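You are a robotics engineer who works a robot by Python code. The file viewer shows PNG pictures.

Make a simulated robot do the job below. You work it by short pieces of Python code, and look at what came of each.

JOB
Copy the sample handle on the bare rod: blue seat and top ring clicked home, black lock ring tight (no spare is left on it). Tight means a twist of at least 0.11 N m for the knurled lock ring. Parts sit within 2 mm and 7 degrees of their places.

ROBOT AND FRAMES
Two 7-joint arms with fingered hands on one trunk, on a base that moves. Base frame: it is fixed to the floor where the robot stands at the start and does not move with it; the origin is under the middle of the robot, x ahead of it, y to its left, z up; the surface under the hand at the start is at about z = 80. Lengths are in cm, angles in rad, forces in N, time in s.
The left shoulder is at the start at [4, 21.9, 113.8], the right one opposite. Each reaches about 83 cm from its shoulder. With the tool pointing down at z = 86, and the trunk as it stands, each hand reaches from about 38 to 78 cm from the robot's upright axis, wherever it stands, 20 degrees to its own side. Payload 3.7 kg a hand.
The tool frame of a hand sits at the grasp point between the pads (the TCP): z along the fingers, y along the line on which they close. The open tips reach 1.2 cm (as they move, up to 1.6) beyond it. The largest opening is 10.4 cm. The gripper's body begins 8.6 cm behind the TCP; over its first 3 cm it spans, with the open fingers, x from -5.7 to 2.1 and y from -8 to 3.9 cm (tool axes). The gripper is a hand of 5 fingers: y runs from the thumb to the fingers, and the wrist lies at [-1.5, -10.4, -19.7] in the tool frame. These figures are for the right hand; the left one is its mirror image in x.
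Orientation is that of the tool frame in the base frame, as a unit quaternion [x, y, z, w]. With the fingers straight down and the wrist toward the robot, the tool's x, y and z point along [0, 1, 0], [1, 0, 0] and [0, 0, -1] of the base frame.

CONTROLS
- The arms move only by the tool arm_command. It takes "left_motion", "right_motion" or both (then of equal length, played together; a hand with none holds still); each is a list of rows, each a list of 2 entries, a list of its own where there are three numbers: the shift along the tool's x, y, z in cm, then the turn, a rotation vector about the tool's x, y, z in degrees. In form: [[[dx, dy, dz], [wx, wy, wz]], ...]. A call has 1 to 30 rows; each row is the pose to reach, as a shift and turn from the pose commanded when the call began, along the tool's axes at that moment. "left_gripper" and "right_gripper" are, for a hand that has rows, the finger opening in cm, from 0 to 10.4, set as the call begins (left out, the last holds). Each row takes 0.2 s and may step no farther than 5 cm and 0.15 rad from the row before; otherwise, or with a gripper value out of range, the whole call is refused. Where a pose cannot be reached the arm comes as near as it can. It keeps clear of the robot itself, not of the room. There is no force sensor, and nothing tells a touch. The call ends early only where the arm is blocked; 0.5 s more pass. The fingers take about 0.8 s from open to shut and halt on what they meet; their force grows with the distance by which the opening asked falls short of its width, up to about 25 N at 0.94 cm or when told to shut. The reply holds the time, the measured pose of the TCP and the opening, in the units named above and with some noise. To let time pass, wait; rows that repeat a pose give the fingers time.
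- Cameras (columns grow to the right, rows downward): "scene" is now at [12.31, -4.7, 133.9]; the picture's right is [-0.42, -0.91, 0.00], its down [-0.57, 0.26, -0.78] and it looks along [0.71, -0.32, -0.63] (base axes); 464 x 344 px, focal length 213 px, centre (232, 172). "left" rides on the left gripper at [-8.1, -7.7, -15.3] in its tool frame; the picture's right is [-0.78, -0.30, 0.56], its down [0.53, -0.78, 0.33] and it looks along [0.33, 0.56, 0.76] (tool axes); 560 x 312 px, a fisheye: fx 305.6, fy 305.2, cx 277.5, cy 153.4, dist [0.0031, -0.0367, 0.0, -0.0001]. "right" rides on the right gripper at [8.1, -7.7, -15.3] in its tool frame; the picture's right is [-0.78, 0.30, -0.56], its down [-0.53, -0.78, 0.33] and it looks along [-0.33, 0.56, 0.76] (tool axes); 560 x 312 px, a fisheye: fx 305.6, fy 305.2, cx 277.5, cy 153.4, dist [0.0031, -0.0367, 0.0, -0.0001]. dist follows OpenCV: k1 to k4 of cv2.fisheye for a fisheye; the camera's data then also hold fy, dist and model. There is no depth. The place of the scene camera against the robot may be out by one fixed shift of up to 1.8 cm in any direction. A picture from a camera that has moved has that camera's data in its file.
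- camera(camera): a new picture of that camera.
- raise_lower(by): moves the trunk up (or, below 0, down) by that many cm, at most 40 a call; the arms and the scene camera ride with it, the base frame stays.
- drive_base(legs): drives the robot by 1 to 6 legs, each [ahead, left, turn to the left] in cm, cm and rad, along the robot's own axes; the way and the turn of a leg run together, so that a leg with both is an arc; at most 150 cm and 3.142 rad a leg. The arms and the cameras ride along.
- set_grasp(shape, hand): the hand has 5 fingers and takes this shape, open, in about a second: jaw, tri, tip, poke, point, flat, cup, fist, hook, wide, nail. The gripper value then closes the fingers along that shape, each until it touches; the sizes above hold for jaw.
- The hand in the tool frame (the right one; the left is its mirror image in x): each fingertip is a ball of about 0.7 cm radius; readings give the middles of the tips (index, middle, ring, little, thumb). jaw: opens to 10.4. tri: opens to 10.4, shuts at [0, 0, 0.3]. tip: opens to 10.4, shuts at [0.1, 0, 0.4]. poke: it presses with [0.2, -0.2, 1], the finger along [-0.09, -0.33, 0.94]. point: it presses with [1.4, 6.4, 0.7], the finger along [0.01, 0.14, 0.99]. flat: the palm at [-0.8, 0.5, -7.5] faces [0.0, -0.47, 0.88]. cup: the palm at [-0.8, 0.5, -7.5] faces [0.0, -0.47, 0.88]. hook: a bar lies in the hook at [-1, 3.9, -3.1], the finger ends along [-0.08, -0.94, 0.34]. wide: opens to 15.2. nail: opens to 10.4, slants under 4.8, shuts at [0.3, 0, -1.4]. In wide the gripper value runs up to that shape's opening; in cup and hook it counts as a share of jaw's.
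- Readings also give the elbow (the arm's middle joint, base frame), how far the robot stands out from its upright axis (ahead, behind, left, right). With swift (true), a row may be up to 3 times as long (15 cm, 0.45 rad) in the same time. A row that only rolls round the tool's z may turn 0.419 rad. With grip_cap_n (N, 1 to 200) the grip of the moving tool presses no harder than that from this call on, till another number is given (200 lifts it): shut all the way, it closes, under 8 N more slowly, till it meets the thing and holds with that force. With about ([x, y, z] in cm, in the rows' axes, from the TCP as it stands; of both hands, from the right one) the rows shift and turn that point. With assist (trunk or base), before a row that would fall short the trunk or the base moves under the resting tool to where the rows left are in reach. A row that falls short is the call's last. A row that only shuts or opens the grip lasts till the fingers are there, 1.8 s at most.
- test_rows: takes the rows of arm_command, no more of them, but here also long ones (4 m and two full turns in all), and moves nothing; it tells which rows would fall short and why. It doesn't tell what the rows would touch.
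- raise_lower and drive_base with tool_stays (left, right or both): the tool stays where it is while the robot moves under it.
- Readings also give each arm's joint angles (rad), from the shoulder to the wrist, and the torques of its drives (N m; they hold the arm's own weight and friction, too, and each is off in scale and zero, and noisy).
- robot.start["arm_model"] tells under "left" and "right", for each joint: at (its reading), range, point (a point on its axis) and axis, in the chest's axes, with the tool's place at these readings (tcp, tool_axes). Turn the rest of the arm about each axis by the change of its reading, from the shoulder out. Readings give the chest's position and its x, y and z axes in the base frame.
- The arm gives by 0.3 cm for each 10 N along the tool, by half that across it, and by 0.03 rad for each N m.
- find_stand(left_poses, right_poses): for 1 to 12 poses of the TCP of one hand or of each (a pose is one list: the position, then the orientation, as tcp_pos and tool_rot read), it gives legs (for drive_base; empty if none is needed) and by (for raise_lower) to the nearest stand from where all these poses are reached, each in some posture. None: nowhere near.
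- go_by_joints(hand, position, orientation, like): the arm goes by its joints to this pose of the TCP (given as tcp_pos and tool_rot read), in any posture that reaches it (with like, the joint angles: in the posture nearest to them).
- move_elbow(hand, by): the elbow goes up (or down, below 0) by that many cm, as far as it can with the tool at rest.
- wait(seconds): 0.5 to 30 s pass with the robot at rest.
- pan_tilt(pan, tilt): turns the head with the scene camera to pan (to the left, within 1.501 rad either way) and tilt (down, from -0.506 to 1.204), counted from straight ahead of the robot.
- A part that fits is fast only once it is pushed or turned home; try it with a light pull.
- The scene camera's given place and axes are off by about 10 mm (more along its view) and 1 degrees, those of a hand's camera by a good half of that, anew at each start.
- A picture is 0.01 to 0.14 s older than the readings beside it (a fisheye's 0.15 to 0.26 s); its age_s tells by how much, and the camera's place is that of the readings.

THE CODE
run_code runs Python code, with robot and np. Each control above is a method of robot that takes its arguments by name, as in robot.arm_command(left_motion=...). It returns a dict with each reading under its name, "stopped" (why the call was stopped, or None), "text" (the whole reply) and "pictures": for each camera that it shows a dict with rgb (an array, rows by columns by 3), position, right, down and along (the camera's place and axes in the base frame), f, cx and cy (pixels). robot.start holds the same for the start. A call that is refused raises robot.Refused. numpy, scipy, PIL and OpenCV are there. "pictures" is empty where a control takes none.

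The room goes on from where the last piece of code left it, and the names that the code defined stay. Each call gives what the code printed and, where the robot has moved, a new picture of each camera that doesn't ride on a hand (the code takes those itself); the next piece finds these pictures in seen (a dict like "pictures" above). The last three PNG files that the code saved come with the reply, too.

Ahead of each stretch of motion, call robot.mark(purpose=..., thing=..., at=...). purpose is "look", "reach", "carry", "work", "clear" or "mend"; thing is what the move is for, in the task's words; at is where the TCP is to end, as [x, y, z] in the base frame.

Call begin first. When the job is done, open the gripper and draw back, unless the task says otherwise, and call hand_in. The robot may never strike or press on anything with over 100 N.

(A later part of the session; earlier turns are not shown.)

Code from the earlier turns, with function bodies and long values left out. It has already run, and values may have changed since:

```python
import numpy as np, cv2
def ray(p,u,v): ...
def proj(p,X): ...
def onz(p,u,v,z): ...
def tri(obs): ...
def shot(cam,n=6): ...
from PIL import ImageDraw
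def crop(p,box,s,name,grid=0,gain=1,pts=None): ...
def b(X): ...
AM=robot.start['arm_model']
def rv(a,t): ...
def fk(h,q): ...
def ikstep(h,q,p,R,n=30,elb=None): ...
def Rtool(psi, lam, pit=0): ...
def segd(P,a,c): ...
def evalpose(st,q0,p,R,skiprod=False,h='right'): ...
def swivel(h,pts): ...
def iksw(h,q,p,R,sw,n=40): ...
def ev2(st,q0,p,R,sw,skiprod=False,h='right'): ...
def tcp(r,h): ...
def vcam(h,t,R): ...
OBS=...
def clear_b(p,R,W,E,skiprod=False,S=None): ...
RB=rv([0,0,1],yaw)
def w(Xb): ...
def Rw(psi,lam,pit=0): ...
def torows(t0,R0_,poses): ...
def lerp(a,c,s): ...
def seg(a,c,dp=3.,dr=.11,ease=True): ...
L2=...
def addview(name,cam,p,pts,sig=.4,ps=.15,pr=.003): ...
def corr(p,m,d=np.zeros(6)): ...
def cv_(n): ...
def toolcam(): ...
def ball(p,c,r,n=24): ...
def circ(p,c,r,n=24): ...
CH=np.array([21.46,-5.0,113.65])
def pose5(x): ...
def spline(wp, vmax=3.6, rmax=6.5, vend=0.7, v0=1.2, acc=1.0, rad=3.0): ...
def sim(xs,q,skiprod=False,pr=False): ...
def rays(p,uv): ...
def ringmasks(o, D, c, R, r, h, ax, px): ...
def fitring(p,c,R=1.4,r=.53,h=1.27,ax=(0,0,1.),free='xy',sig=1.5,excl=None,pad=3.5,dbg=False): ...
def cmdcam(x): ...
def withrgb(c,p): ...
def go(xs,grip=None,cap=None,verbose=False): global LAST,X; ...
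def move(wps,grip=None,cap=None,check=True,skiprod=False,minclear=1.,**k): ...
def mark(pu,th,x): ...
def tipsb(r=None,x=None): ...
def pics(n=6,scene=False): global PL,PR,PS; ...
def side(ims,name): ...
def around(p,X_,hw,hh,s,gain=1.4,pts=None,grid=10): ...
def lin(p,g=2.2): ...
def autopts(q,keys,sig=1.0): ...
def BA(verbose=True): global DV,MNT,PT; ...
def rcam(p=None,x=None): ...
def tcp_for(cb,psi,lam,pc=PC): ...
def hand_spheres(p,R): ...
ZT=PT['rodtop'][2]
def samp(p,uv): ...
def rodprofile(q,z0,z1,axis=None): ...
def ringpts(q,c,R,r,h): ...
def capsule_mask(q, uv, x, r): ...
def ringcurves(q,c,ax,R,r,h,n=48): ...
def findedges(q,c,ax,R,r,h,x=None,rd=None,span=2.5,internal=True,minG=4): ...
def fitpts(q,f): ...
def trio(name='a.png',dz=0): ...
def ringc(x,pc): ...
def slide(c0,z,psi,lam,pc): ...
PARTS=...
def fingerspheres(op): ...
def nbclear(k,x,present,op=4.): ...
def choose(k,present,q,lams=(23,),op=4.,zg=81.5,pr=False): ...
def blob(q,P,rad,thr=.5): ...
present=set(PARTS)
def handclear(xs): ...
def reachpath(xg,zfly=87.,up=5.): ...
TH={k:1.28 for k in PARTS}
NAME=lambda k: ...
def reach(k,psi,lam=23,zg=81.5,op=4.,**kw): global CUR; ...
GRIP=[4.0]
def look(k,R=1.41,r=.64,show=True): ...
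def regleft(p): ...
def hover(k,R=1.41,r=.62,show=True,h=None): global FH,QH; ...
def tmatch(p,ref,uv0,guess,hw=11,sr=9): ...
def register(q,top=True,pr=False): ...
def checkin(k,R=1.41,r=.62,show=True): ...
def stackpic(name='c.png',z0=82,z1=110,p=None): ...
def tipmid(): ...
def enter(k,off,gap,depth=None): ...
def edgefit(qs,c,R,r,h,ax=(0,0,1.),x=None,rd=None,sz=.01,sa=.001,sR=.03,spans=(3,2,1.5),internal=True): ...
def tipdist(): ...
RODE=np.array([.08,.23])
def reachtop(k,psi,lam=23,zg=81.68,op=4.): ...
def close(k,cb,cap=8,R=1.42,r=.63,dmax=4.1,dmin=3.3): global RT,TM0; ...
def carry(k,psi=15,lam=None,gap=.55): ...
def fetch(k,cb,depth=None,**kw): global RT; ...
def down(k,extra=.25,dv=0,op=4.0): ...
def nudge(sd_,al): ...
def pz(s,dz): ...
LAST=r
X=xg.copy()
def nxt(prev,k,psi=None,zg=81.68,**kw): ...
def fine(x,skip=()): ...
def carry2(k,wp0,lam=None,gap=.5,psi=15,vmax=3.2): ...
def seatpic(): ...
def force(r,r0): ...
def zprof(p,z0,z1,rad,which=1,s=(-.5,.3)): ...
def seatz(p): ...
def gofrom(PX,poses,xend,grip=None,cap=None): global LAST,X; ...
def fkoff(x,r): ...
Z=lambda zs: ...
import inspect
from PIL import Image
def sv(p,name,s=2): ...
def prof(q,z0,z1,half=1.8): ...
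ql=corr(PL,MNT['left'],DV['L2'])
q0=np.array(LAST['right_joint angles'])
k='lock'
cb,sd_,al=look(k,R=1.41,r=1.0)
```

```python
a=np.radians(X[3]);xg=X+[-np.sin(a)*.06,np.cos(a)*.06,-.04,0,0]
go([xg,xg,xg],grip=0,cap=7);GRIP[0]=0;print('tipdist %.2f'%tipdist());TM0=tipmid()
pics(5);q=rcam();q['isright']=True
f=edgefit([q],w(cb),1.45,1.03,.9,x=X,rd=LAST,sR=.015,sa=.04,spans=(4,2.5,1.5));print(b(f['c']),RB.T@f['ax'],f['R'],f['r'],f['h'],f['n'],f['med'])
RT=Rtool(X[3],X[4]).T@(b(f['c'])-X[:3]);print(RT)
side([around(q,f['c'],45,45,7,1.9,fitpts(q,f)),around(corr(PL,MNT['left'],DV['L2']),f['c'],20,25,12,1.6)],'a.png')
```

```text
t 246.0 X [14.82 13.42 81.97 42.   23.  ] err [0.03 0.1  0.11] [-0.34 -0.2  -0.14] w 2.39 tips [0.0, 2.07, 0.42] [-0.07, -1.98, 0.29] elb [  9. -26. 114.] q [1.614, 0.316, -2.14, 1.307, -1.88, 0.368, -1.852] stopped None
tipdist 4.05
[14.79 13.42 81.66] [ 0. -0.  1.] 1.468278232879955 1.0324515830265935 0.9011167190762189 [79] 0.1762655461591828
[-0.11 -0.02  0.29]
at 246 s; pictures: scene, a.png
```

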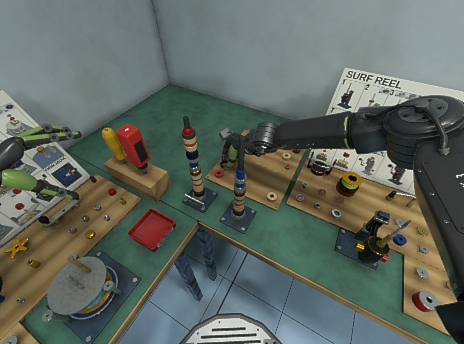

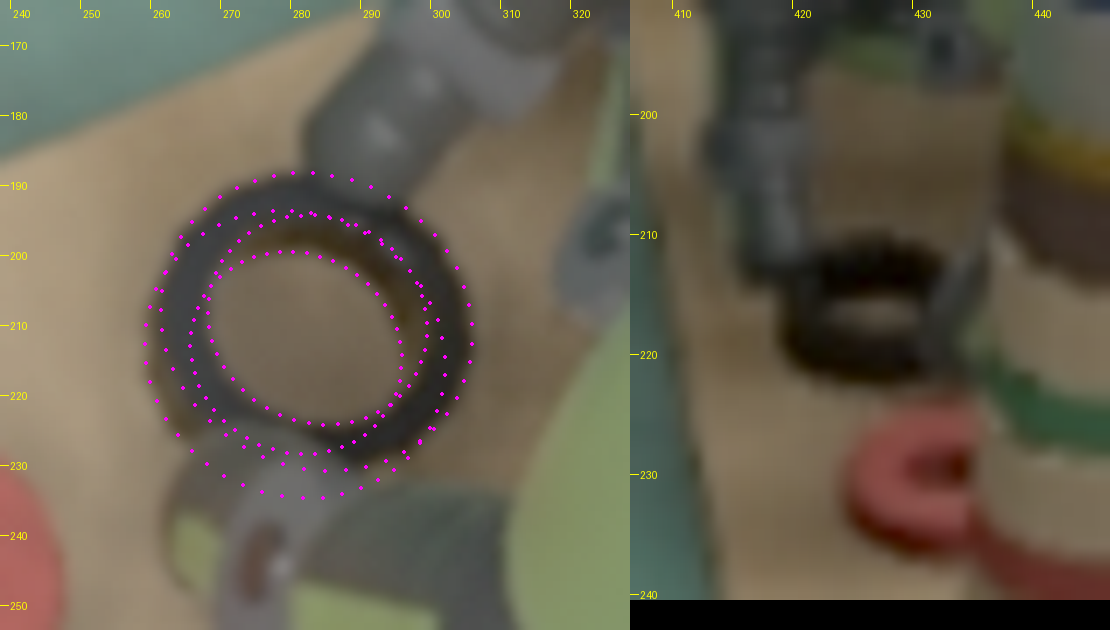

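```python
present.discard('lock');mark('carry','black lock ring onto the bare rod',np.r_[RODE,110.8])
go([X+[0,0,.15,0,0],X+[0,0,.5,0,0],X+[0,0,1.2,0,0]]);print('tipdist %.2f'%tipdist())
pics(5);q=rcam();q['isright']=True
f=edgefit([q],w(ringc(X,RT)),1.46,1.03,.9,x=X,rd=LAST,sz=.03,sR=.01,sa=.08,spans=(4,2.5,1.5));print(b(f['c']),RB.T@f['ax'],f['R'],f['r'],f['h'],f['n'],f['med'])
side([around(q,f['c'],45,45,7,1.9,fitpts(q,f)),around(corr(PL,MNT['left'],DV['L2']),f['c'],20,25,12,1.6)],'a.png')
```

```text
t 247.0 X [14.82 13.42 83.17 42.   23.  ] err [0.05 0.07 0.16] [-0.34 -0.2  -0.14] w 2.54 tips [0.0, 2.07, 0.42] [-0.07, -1.98, 0.29] elb [  8. -26. 115.] q [1.639, 0.325, -2.136, 1.328, -1.859, 0.384, -1.862] stopped None
tipdist 4.05
[14.76 13.44 82.87] [-0.01 -0.    1.  ] 1.4679793169460875 1.0308858742882403 0.9003994996487485 [73] 0.17518981495254493
at 247 s; pictures: scene, a.png
```

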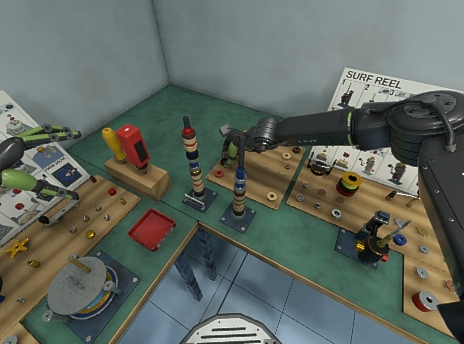

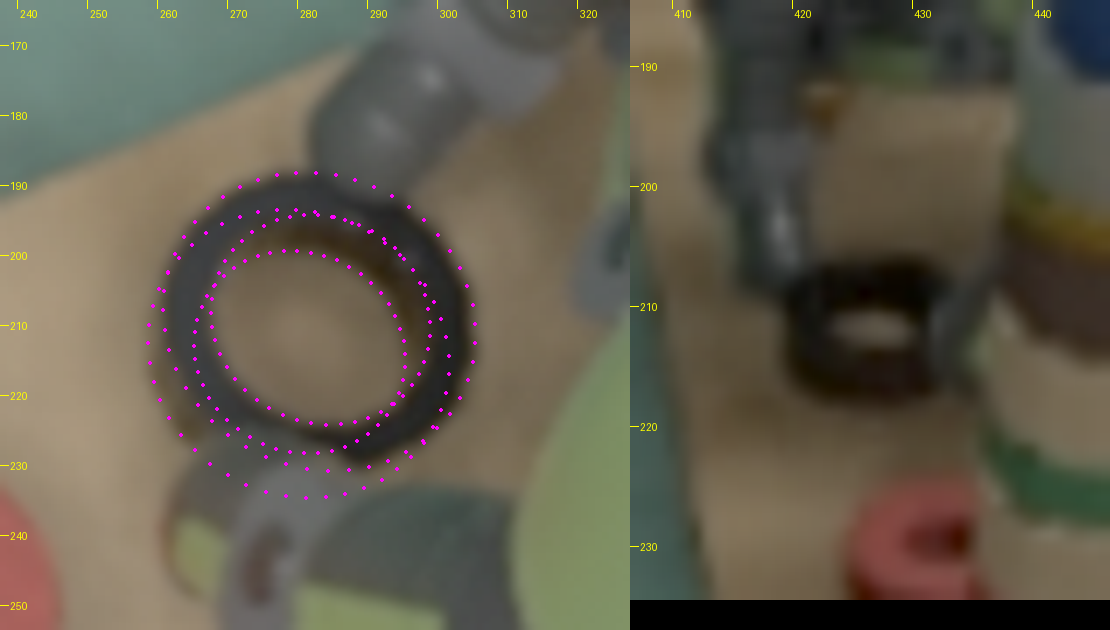

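```python
RT=Rtool(X[3],X[4]).T@(b(f['c'])-X[:3]);TH['lock']=.9
carry2('lock',[X+[0,0,9,0,0]],gap=.5,vmax=3.0);print('tipdist %.2f'%tipdist());off,gap=hover('lock',R=1.46,r=1.03)
```

```text
[5.1, 5.1, 5.1, 5.5, 5.9, 6.5, 6.3, 6.1, 5.6, 4.9, 4.6, 4.6, 4.1, 3.4, 3.0, 3.1, 2.4, 2.0]
rows 18 clear (5.1, 'sample', array([15., 13., 84., 42., 23.]))
t 251.0 X [  0.1    0.22 110.49  15.    23.  ] err [ 0.01 -0.11  0.05] [-0.23 -0.11  0.23] w 2.44 tips [0.0, 2.07, 0.42] [-0.07, -1.98, 0.29] elb [  1. -39. 136.] q [2.505, 0.553, -1.991, 2.222, -1.637, 1.089, -1.028] stopped None
tipdist 4.05
reg 7 [ 0.05 -0.12 -0.06] [-0.14  0.27  0.2 ] res 0.11 sc 0.98
ring top [  0.12   0.17 110.1 ] tilt [-0.01  0.01] gap 0.41 corr [-0.05  0.06] rodlat [-0.14 -0.35 -0.06] R r h 1.47 1.04 0.90 [77, 25] 0.16 dzL -0.04
at 251 s; pictures: scene, a.png
```

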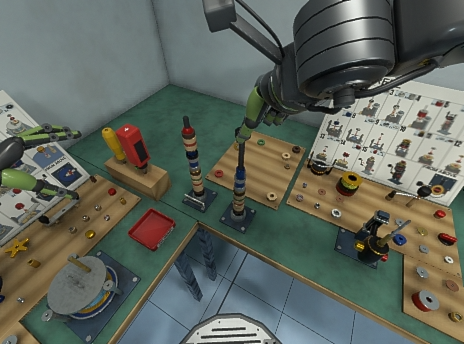

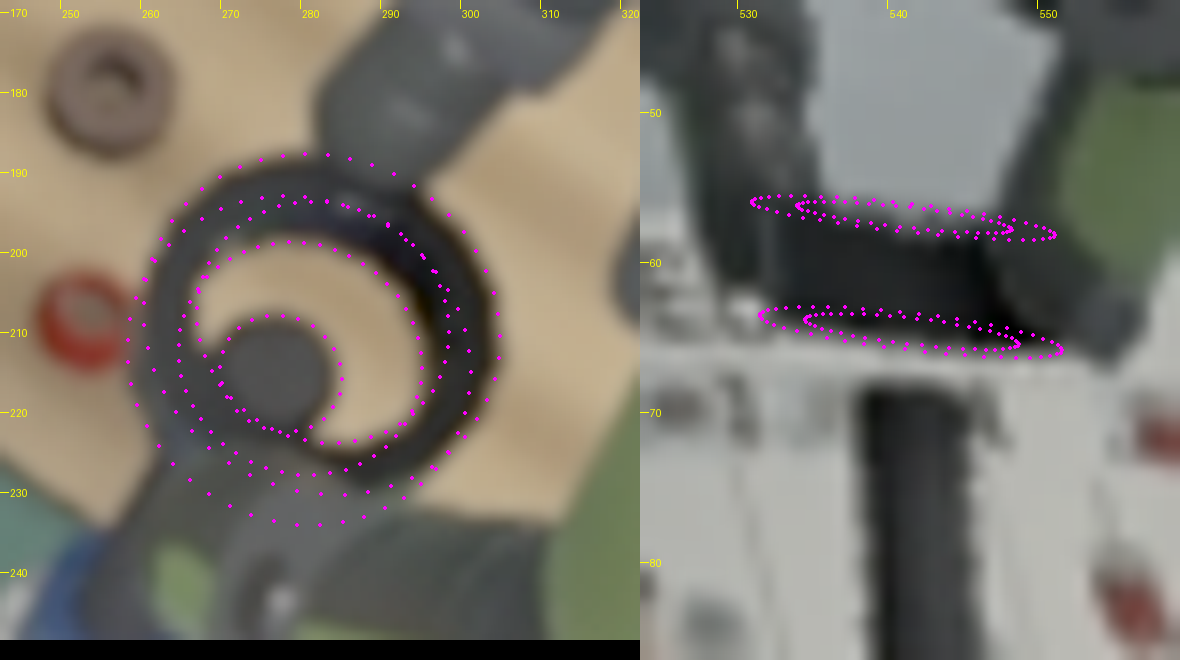

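```python
xt=X+[-0.0,.07,0,0,0];xt[2]=101.95
mark('carry','black lock ring onto the blue seat',np.r_[xt[:2],100.5])
move([xt],skiprod=True,vmax=2.4,v0=.5,acc=.6,vend=.45)
def lockfit(sz=.03,sa=.05,name='a.png',show=True):
    global q,ql,f
    pics(5);q=rcam();q['isright']=True;ql=corr(PL,MNT['left'],DV['L2'])
    f=edgefit([q],w(ringc(X,RT)),1.465,1.035,.9,x=X,rd=LAST,sz=sz,sa=sa,sR=.01,spans=(3,2,1.5));print('ring',b(f['c']),RB.T@f['ax'],f['n'],round(f['med'],2),'tipdist %.2f'%tipdist())
    if show: side([around(q,f['c'],35,35,9,2.0),around(ql,f['c']-[0,0,.5],18,22,15,1.8)],name)
lockfit()
for z0,z1 in((98.9,99.8),(100.8,101.3),(103,104)): print(z0,prof(ql,z0,z1))
```

```text
rows 7 clear (4.6, 'stack2', array([  0.,   0., 102.,  15.,  23.]))
t 252.9 X [  0.1    0.29 101.95  15.    23.  ] err [-0.06 -0.01  0.06] [-0.11 -0.18  0.37] w 2.44 tips [0.0, 2.07, 0.42] [-0.07, -1.98, 0.29] elb [  3. -35. 133.] q [2.335, 0.497, -2.103, 2.33, -1.974, 1.061, -0.759] stopped None
ring [  0.06   0.37 101.65] [-0.02 -0.    1.  ] [53] 0.19 tipdist 4.05
98.9 ([(np.float64(-1.12), np.float64(17.6)), (np.float64(0.8), np.float64(12.7)), (np.float64(1.38), np.float64(3.0)), (np.float64(1.6), np.float64(3.9))], array([-0.54, -0.84,  0.  ]))
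100.8 ([(np.float64(-1.66), np.float64(11.8)), (np.float64(0.54), np.float64(1.8)), (np.float64(1.44), np.float64(1.7))], array([-0.54, -0.84,  0.  ]))
103 ([(np.float64(-1.48), np.float64(1.1)), (np.float64(-1.0), np.float64(16.2)), (np.float64(-0.68), np.float64(19.4)), (np.float64(-0.32), np.float64(2.2)), (np.float64(0.44), np.float64(15.4)), (np.float64(0.86), np.float64(4.4)), (np.float64(1.48), np.float64(11.9))], array([-0.54, -0.84,  0.  ]))
at 253 s; pictures: scene, a.png
```

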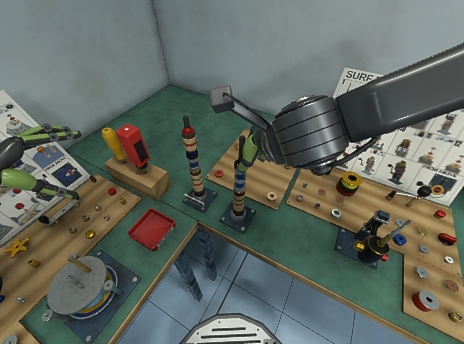

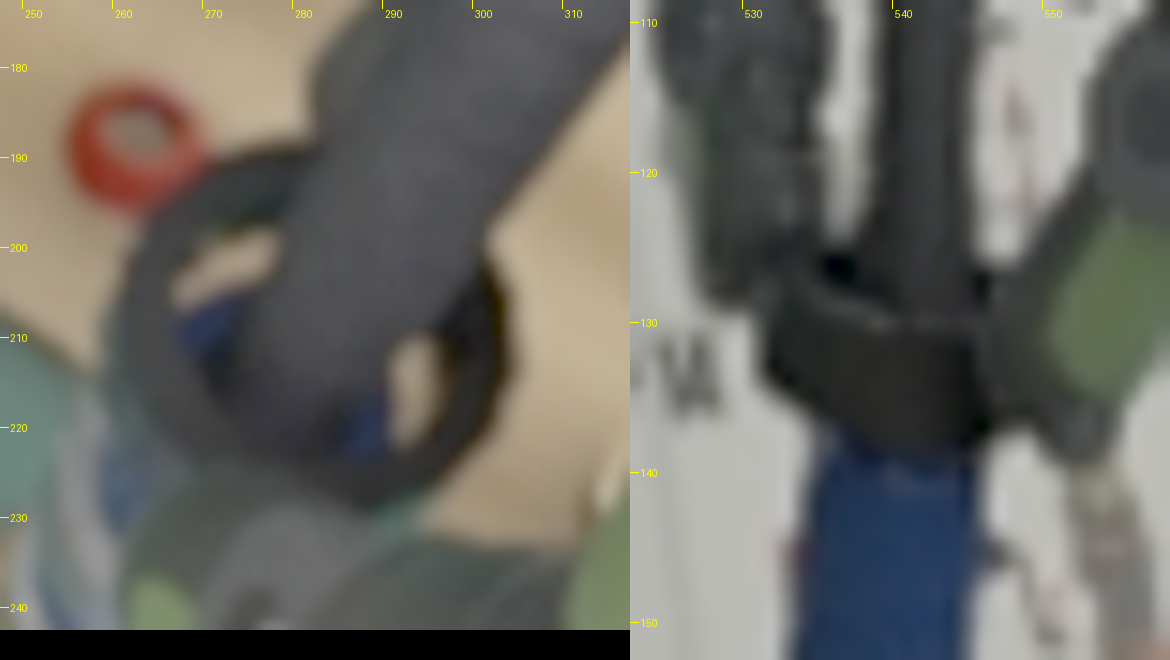

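```python
F1=LAST;x1=X+[0,-.01,0,0,0]
go([x1+[0,0,-.25,0,0],x1+[0,0,-.5,0,0],x1+[0,0,-.75,0,0]]);print(force(LAST,F1));lockfit(sz=.15)
```

```text
t 253.9 X [  0.1    0.28 101.2   15.    23.  ] err [ 0.02 -0.13  0.12] [-0.33 -0.07  0.24] w 2.45 tips [0.0, 2.07, 0.42] [-0.07, -1.98, 0.29] elb [  4. -35. 133.] q [2.316, 0.494, -2.112, 2.335, -2.005, 1.065, -0.74] stopped None
[ 0.41 -0.08  0.36]
ring [  0.08   0.34 100.9 ] [-0.01 -0.01  1.  ] [54] 0.2 tipdist 4.05
at 254 s; pictures: scene, a.png
```

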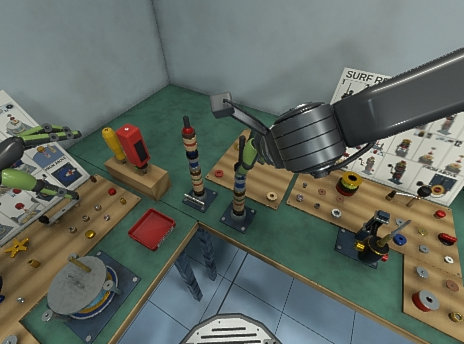

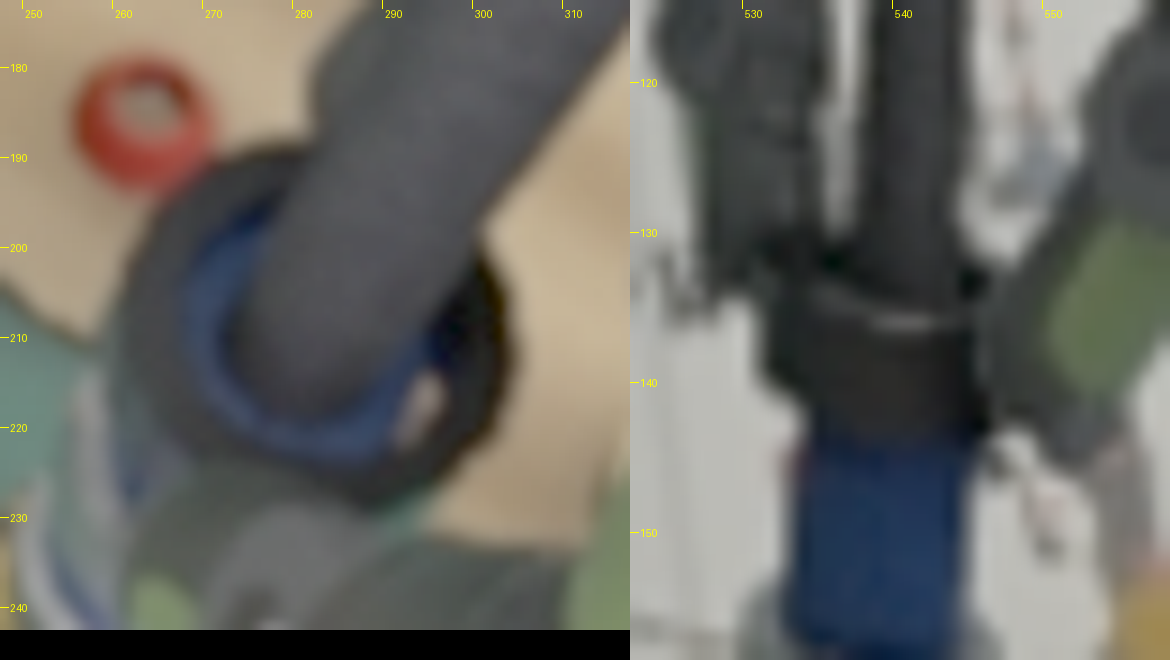

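```python
x1=X+[0,.04,0,0,0]
go([x1+[0,0,-.25,0,0],x1+[0,0,-.5,0,0],x1+[0,0,-.75,0,0]]);print(force(LAST,F1));lockfit(sz=.15)
```

```text
t 254.8 X [  0.1    0.32 100.45  15.    23.  ] err [ 0.07 -0.05  0.12] [-0.27 -0.21  0.21] w 2.42 tips [0.0, 2.07, 0.42] [-0.07, -1.98, 0.29] elb [  4. -34. 133.] q [2.302, 0.478, -2.133, 2.337, -2.042, 1.058, -0.709] stopped None
[ 0.26 -0.01 -0.18]
ring [  0.13   0.33 100.1 ] [ 0.02 -0.    1.  ] [59] 0.26 tipdist 4.05
at 255 s; pictures: scene, a.png
```

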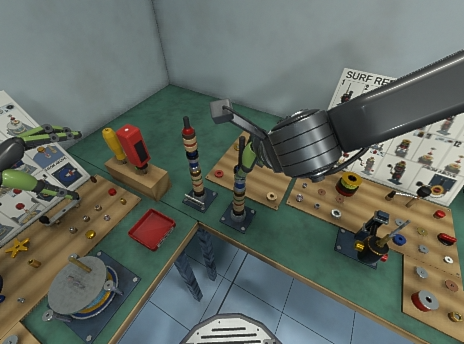

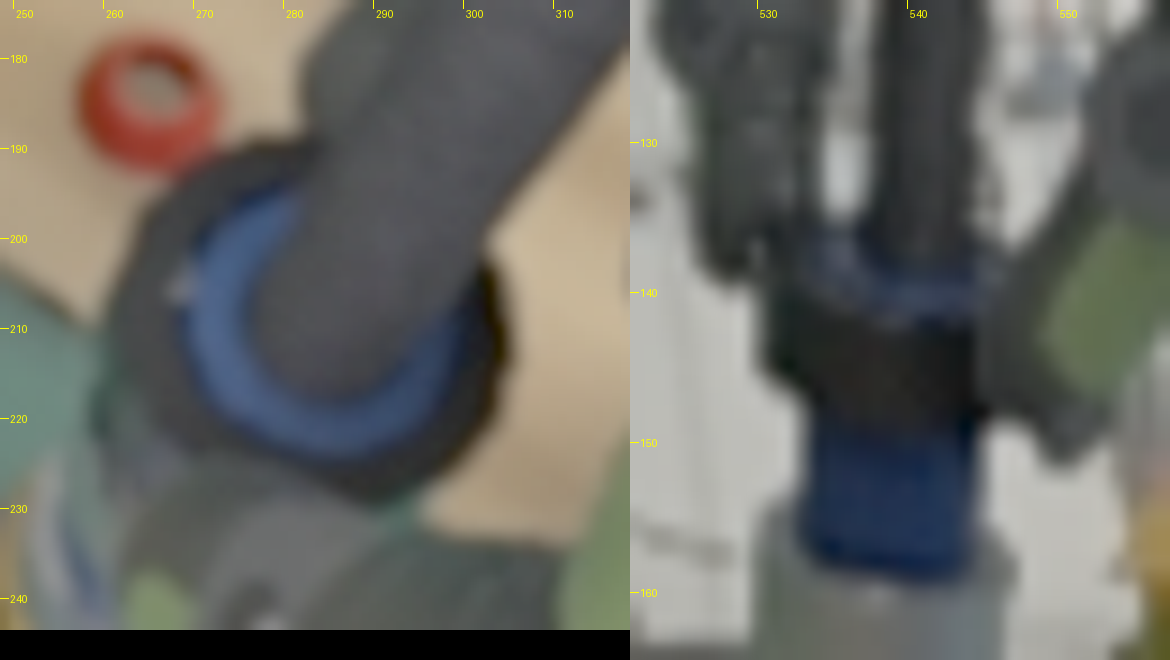

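```python
x1=X+[-.02,.02,0,0,0]
go([x1+[0,0,-.25,0,0],x1+[0,0,-.5,0,0],x1+[0,0,-.7,0,0]]);print(force(LAST,F1));lockfit(sz=.15);stackpic('b.png',94,103)
```

```text
t 255.7 X [ 0.08  0.34 99.75 15.   23.  ] err [-0.15 -0.07  0.06] [-0.13 -0.17  0.31] w 2.42 tips [0.0, 2.07, 0.42] [-0.07, -1.98, 0.29] elb [  4. -34. 132.] q [2.281, 0.473, -2.138, 2.34, -2.072, 1.065, -0.688] stopped None
[-0.38 -1.28  1.27]
ring [ 0.01  0.35 99.49] [-0.01  0.01  1.  ] [37] 0.21 tipdist 4.05
at 256 s; pictures: scene, a.png, b.png
```

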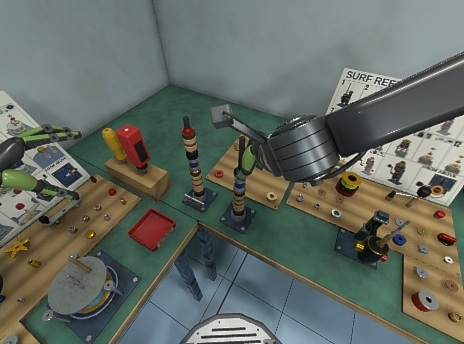

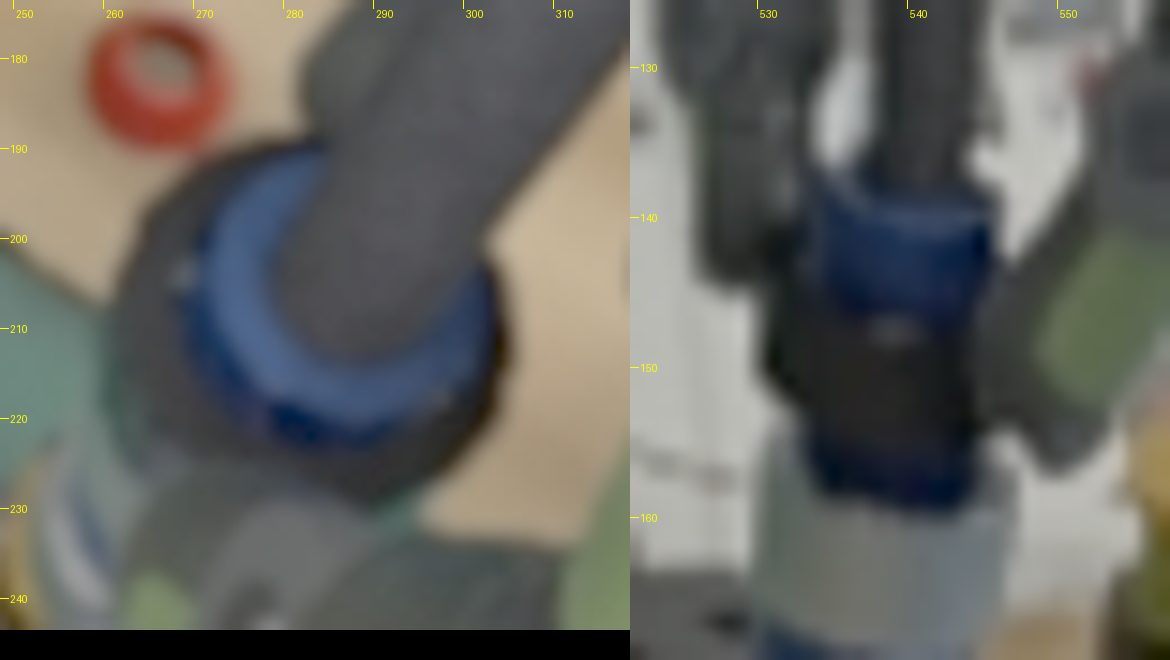

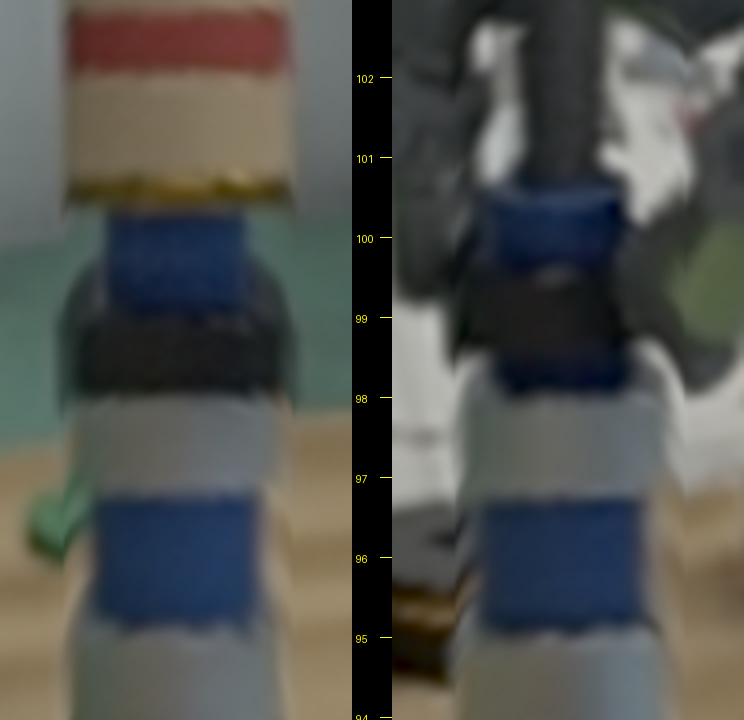

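```python
F2=LAST;x1=X+[.03,0,0,0,0]
go([x1+[0,0,-.22,0,0],x1+[0,0,-.42,0,0]]);print(force(LAST,F1),force(LAST,F2));lockfit(sz=.15);stackpic('b.png',94,103)
```

```text
t 256.6 X [ 0.11  0.34 99.33 15.   23.  ] err [-0.09 -0.12  0.29] [-0.1  -0.4   0.17] w 2.35 tips [0.04, 1.93, 0.35] [-0.07, -1.98, 0.29] elb [  4. -34. 132.] q [2.274, 0.471, -2.142, 2.342, -2.084, 1.066, -0.681] stopped None
[-0.05 -1.69 -0.48] [ 0.33 -0.42 -1.75]
ring [ 0.06  0.33 99.08] [-0.02 -0.03  1.  ] [41] 0.18 tipdist 3.91
at 257 s; pictures: scene, a.png, b.png
```

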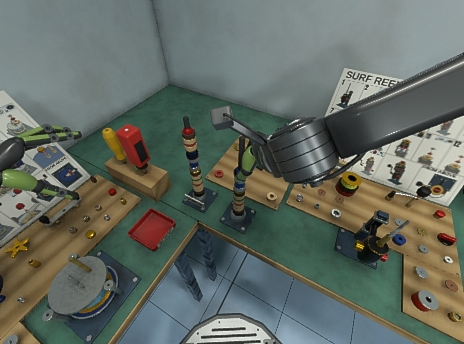

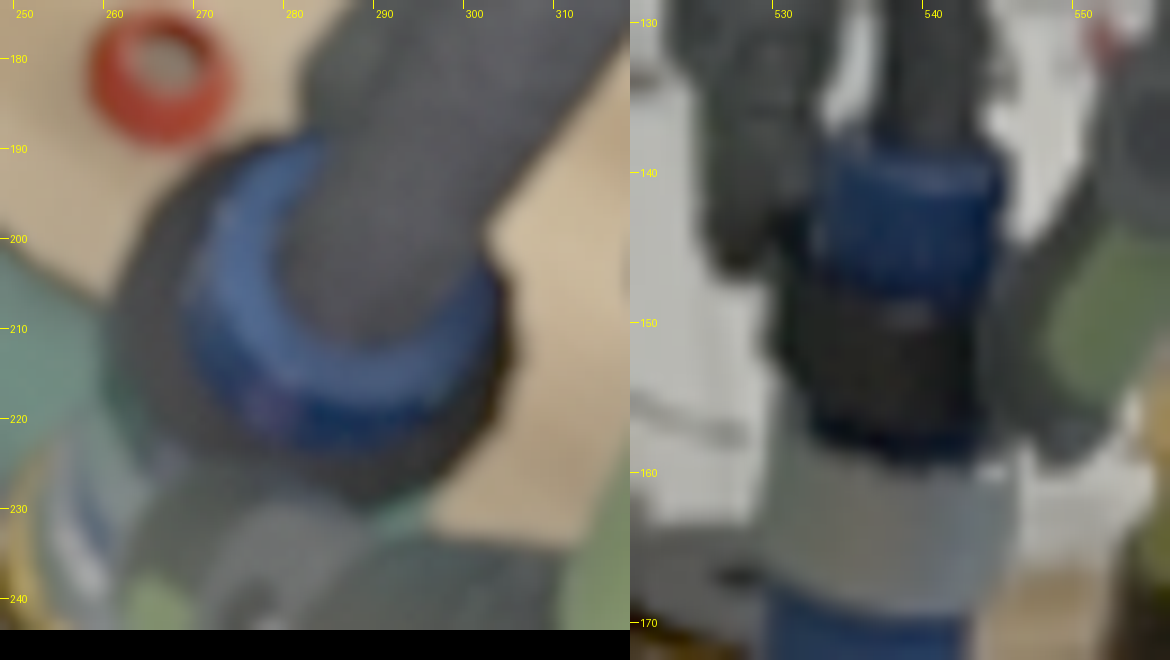

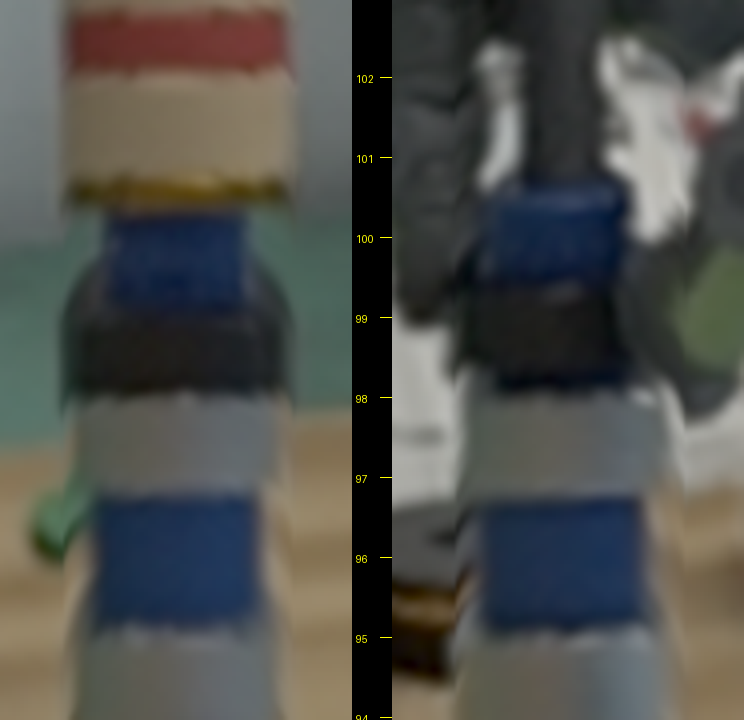

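```python
RT=np.array([-0.11,-0.04,0.29]);C0=ringc(X,RT);print(C0)
def arc(psi0,psi1,z0,z1,c=None,step=7.5,lam=23,ease=True):
    c=C0 if c is None else c;n=int(np.ceil(abs(psi1-psi0)/step))+(1 if ease else 0)
    wts=np.ones(n)
    if ease and n>2: wts[0]=wts[-1]=.5
    t=np.cumsum(wts)/wts.sum()
    return [tcp_for([c[0],c[1],z0+(z1-z0)*s],psi0+(psi1-psi0)*s,lam,RT) for s in t]
xs=arc(15,-80,C0[2],C0[2]-.08)
r=robot.test_rows(right_motion=torows(*pose5(X),[pose5(x) for x in xs]));print(r['text'])
qq_=np.array(LAST['right_joint angles']);ptsL=fk('left',np.array(LAST['left_joint angles']))[2]+CH;print('left',np.round([b(p) for p in ptsL[3:]]),b(np.array(LAST['left_tcp_pos'])),b(ql['position']))
for x in xs[1::2]+[xs[-1]]:
    p,R=pose5(x);qq_,e=ikstep('right',qq_,p-CH,R);pts=fk('right',qq_)[2]+CH
    sp=hand_spheres(x[:3],Rtool(x[3],x[4]));P=np.array([s[0] for s in sp]);r_=np.array([s[1] for s in sp])
    ds=min((segd(P,np.array(OBS[o][0],float),np.array(OBS[o][1],float))-r_-OBS[o][2]).min() for o in('sample','sample2'))
    print(np.round(x,1),np.round(qq_,2),'W',np.round(b(pts[5])),'E',np.round(b(pts[3])),'sample',round(ds,1),fine(x,skip=('stack2','stack')))
```

```text
[ 0.07  0.34 99.02]
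every row is in reach
right fingertips at the last pose, as now bent (base frame): [[61.8, -10.4, 99.0], [59.8, -7.2, 104.0], [58.1, -6.3, 104.1], [56.9, -5.7, 104.1], [63.1, -6.8, 99.1]]
left [[-68.  24. 111.]
 [-59.  27. 111.]
 [-40.  30. 110.]
 [-34.  30. 109.]] [-18.07  27.56 104.06] [-33.08  21.71 112.57]
[ 0.1  0.3 99.3  4.  23. ] [ 2.26  0.37 -2.11  2.32 -2.    1.21 -0.49] W [-10.  -9. 117.] E [  4. -31. 132.] sample 11.8 (1.5, 'rod')
[  0.1   0.3  99.3 -10.6  23. ] [ 2.26  0.25 -2.06  2.25 -1.85  1.37 -0.28] W [-12.  -7. 117.] E [  2. -27. 133.] sample 11.4 (1.4, 'rod')
[  0.1   0.3  99.3 -25.2  23. ] [ 2.24  0.14 -2.03  2.15 -1.69  1.49 -0.11] W [-13.  -3. 117.] E [  1. -24. 133.] sample 10.4 (1.4, 'rod')
[  0.1   0.3  99.3 -39.8  23. ] [ 2.22  0.05 -2.02  2.03 -1.52  1.6   0.04] W [-14.   0. 117.] E [ -0. -21. 132.] sample 9.0 (1.4, 'rod')
[  0.1   0.3  99.3 -54.4  23. ] [ 2.19 -0.02 -2.02  1.88 -1.37  1.68  0.18] W [-13.   4. 117.] E [ -1. -19. 131.] sample 7.8 (1.4, 'rod')
[  0.1   0.3  99.3 -69.   23. ] [ 2.16 -0.08 -2.04  1.73 -1.23  1.76  0.3 ] W [-12.   7. 117.] E [ -2. -17. 130.] sample 7.0 (1.4, 'rod')
[  0.1   0.3  99.2 -80.   23. ] [ 2.13 -0.12 -2.06  1.61 -1.13  1.81  0.39] W [-11.   9. 117.] E [ -2. -16. 130.] sample 6.4 (1.4, 'rod')
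[  0.1   0.3  99.2 -80.   23. ] [ 2.13 -0.12 -2.06  1.61 -1.13  1.81  0.39] W [-11.   9. 117.] E [ -2. -16. 130.] sample 6.4 (1.4, 'rod')
at 257 s; pictures: scene
```

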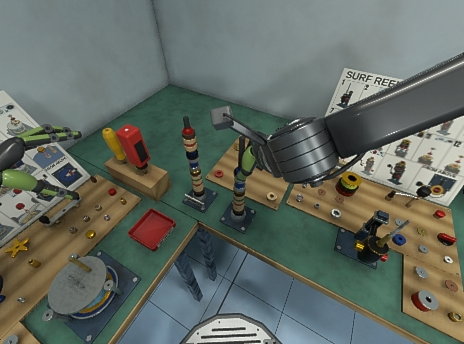

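```python
xs=arc(15,-75,C0[2],C0[2]-.08);mark('work','black lock ring: screw it down',xs[-1])
go(xs,grip=0,cap=8);print(LAST['right_joint torques']);lockfit(sz=.15);stackpic('b.png',94,103)
```

```text
t 259.6 X [  0.07   0.3   99.25 -75.    23.  ] err [-0.18 -0.02  0.26] [-0.27 -0.2   0.24] w 2.51 tips [0.09, 1.84, 0.24] [-0.07, -1.98, 0.29] elb [  1. -17. 127.] q [2.028, -0.045, -1.918, 1.677, -1.276, 1.927, 0.401] stopped None
[7.78, 2.9, 2.51, -2.1, -0.03, 0.37, 0.03]
ring [ 0.09  0.34 99.  ] [0.   0.01 1.  ] [43] 0.21 tipdist 3.82
at 260 s; pictures: scene, a.png, b.png
```

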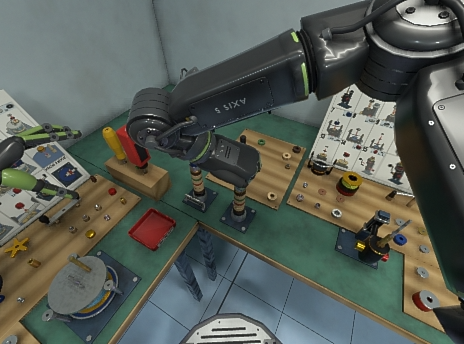

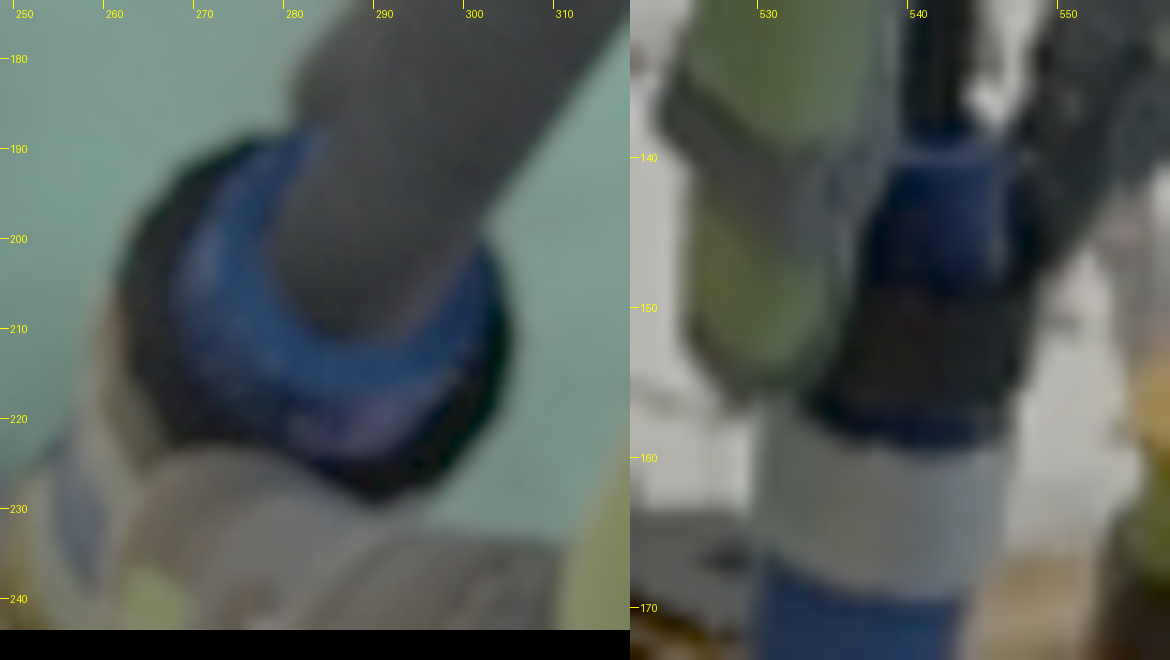

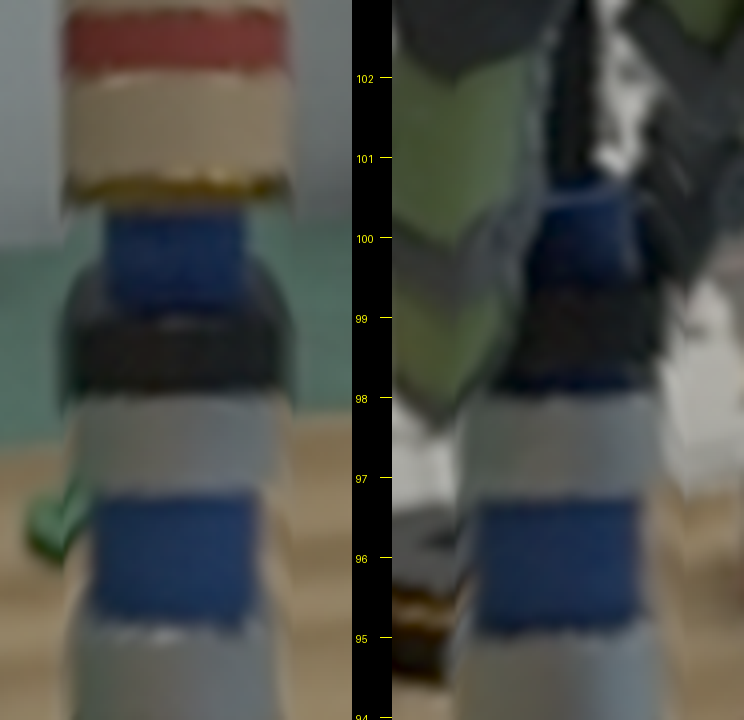

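```python
def facet(q,c,show=None):
    # phase of the 12-gon about the vertical (bench deg mod 30, where a corner lies), from the far top edge
    th=np.radians(np.arange(0,360,2.));cb_=b(c);o=b(q['position']);out=[]
    for t in th:
        n=np.array([np.cos(t),np.sin(t),0]);P=cb_+1.465*n;V=o-P;V/=np.linalg.norm(V)
        if V@n>0.02: continue
        rs=np.arange(1.22,1.75,.01);uv=proj(q,np.array([w(cb_+r*n) for r in rs]));I=samp(q,uv).mean(1)
        if I[-8:].mean()-I[:8].mean()<25 or I[:8].std()>6 or I[-8:].std()>6: continue
        lo,hi=I[:8].mean(),I[-8:].mean();g=(I-lo)/(hi-lo);out.append((t,rs[-1]-g.sum()*.01))
    out=np.array(out)
    if len(out)<15: return None
    t,r=out.T;A=np.c_[np.ones_like(t),np.cos(t),np.sin(t),np.cos(12*t),np.sin(12*t)];s=np.linalg.lstsq(A,r,rcond=None)[0]
    ph=np.degrees(np.arctan2(s[4],s[3]))/12%30
    return round(ph,1),round((ph-X[3])%30,1),round(np.hypot(s[3],s[4]),3),len(t),round(np.std(A@s-r),3)
print(facet(q,f['c']))
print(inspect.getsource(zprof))
def lockz(p=None):
    qq2=corr(PL if p is None else p,MNT['left'],DV['L2']);uv,sc=tmatch(qq2,L2,(447.9,76),proj(qq2,PT['samtop'])+[0,5],9,5);dd=uv-np.array([447.9,76]);qq2=dict(cv_('L2'),rgb=qq2['rgb']);qq2['cx']+=dd[0];qq2['cy']+=dd[1];res=[]
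    for ax_ in(PT['samtop'],w([*RODE,ZT])):
        dn=qq2['position']-ax_;dn[2]=0;dn/=np.linalg.norm(dn);s_=np.cross([0,0,1],dn);zs=np.arange(96.2,100.2,.02)
        G=np.array([[[*(ax_[:2]+s_[:2]*s+dn[:2]*np.sqrt(1.42**2-s*s)),z] for s in np.arange(-.3,.31,.1)] for z in zs]);I=samp(qq2,proj(qq2,G.reshape(-1,3))).reshape(len(zs),-1,3).mean(1)
        res.append(I)
    return zs,res
zs,res=lockz()
import matplotlib;matplotlib.use('Agg');import matplotlib.pyplot as plt
def plz(name='c.png'):
    zs,res=lockz();plt.figure(figsize=(9,4))
    for I,ls in zip(res,('--','-')):
        for j,c_ in enumerate('rgb'): plt.plot(zs,I[:,j],c_+ls)
    plt.grid();plt.savefig(name);plt.close()
plz()
```

```text
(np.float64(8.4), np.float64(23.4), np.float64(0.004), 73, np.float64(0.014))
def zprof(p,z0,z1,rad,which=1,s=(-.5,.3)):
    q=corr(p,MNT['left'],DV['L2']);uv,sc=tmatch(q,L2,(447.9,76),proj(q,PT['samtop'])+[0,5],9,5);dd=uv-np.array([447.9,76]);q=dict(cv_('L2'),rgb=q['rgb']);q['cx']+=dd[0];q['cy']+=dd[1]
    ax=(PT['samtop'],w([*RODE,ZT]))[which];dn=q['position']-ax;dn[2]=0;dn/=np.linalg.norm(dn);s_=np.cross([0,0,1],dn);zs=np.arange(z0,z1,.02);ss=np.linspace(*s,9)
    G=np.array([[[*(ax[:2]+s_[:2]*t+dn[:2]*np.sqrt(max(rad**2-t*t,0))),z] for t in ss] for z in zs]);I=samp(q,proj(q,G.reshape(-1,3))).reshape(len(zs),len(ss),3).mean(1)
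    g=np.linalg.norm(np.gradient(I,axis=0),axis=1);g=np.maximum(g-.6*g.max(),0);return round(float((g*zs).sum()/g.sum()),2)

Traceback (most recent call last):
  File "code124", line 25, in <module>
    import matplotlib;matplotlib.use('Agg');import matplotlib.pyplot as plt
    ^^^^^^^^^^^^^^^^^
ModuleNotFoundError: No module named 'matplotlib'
at 260 s; pictures: none, as the robot has not moved
```

```python
def plot(xs_,curves,name,ylim,W=900,H=360,xt=.5):
    im=Image.new('RGB',(W,H),'white');d=ImageDraw.Draw(im);fx=lambda x:(x-xs_[0])/(xs_[-1]-xs_[0])*(W-1);fy=lambda y:H-1-(y-ylim[0])/(ylim[1]-ylim[0])*(H-1)
    for x in np.arange(np.ceil(xs_[0]/xt)*xt,xs_[-1],xt): d.line([fx(x),0,fx(x),H],fill=(220,220,220));d.text((fx(x)+2,2),'%g'%x,fill='black')
    for y,c_ in curves: d.line([(fx(a_),fy(b_)) for a_,b_ in zip(xs_,y) if np.isfinite(b_)],fill=c_,width=2)
    im.save(name)
def plz(name='c.png'):
    zs,res=lockz();plot(zs,[(res[0][:,0],'pink'),(res[0][:,2],'lightblue'),(res[1][:,0],'red'),(res[1][:,2],'blue')],name,(0,90))
plz()
def outline(q,c,name=None):
    cb_=b(c);th=np.radians(np.arange(0,360,1.5));rs=np.arange(1.0,1.9,.01)
    G=np.array([[w(cb_+r*np.array([np.cos(t),np.sin(t),0])) for t in th+np.radians(X[3])] for r in rs[::-1]]);I=samp(q,proj(q,G.reshape(-1,3))).reshape(len(rs),len(th),3)
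    im=Image.fromarray((255*(np.clip(I,0,255)/255)**(1/1.6)).astype(np.uint8)).resize((960,270),Image.BICUBIC);d=ImageDraw.Draw(im)
    for a_ in range(0,360,30): d.line([a_/360*960,0,a_/360*960,15],fill='yellow');d.text((a_/360*960+2,2),str(a_),fill='yellow')
    if name: im.save(name)
    return im
outline(q,f['c'],'a.png')
```

```text
at 260 s; pictures: c.png, a.png
```

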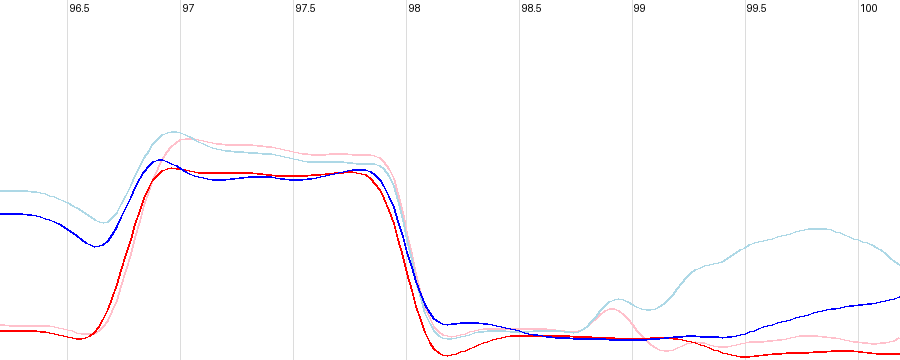

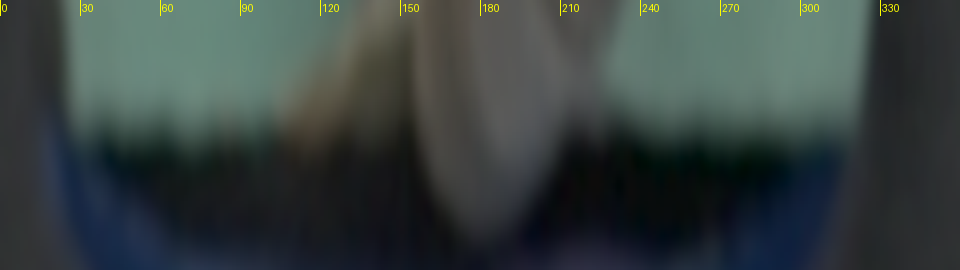

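```python
def facet(q,c,NS=16):
    th=np.radians(np.arange(0,360,1.5));cb_=b(c);o=b(q['position']);out=[]
    for t in th:
        n=np.array([np.cos(t),np.sin(t),0]);P=cb_+1.465*n;V=o-P;V/=np.linalg.norm(V)
        if V@n>0.06: continue
        rs=np.arange(1.28,1.72,.01);uv=proj(q,np.array([w(cb_+r*n) for r in rs]));I=samp(q,uv).mean(1)
        if I[-6:].mean()-I[:6].mean()<25 or I[:6].std()>6 or I[-6:].std()>6: continue
        lo,hi=I[:6].mean(),I[-6:].mean();g=(I-lo)/(hi-lo);out.append((t,rs[-1]-g.sum()*.01))
    out=np.array(out)
    if len(out)<15: return None
    t,r=out.T;A=np.c_[np.ones_like(t),np.cos(t),np.sin(t),np.cos(2*t),np.sin(2*t),np.cos(NS*t),np.sin(NS*t)];s=np.linalg.lstsq(A,r,rcond=1e-3)[0]
    per=360/NS;ph=np.degrees(np.arctan2(s[6],s[5]))/NS%per
    return 'corner at %.1f (bench), %.1f (hand) amp %.3f n %d res %.3f'%(ph,(ph-X[3])%per,np.hypot(s[5],s[6]),len(t),np.std(A@s-r))
print(facet(q,f['c']))
zc=ringc(X,RT)[2]
back=arc(-75,60,zc,zc,step=8.3)
r=robot.test_rows(right_motion=torows(*pose5(X),[pose5(x) for x in back]));print(r['text'][:300])
mark('reach','black lock ring: next grip',back[-1])
go([X],grip=4.0);GRIP[0]=4.0
lockfit(sz=.15,name='a.png');print(facet(q,f['c']));plz()
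```

```text
corner at 7.3 (bench), 14.8 (hand) amp 0.008 n 104 res 0.008
every row is in reach
right fingertips at the last pose, as now bent (base frame): [[63.8, -7.5, 99.0], [63.5, -11.4, 104.5], [64.4, -13.1, 104.3], [64.9, -14.2, 104.4], [60.6, -9.4, 99.1]]
t 260.9 X [  0.07   0.3   99.25 -75.    23.  ] err [-0.06  0.04  0.07] [-0.35 -0.23  0.11] w 4.2 tips [0.05, 2.78, 0.38] [0.04, -2.81, 0.29] elb [  1. -17. 127.] q [2.026, -0.047, -1.922, 1.677, -1.278, 1.925, 0.403] stopped None
ring [ 0.01  0.33 99.16] [ 0.02 -0.    1.  ] [62] 0.2 tipdist 5.59
corner at 5.2 (bench), 12.7 (hand) amp 0.016 n 113 res 0.009
at 261 s; pictures: scene, a.png, c.png
```

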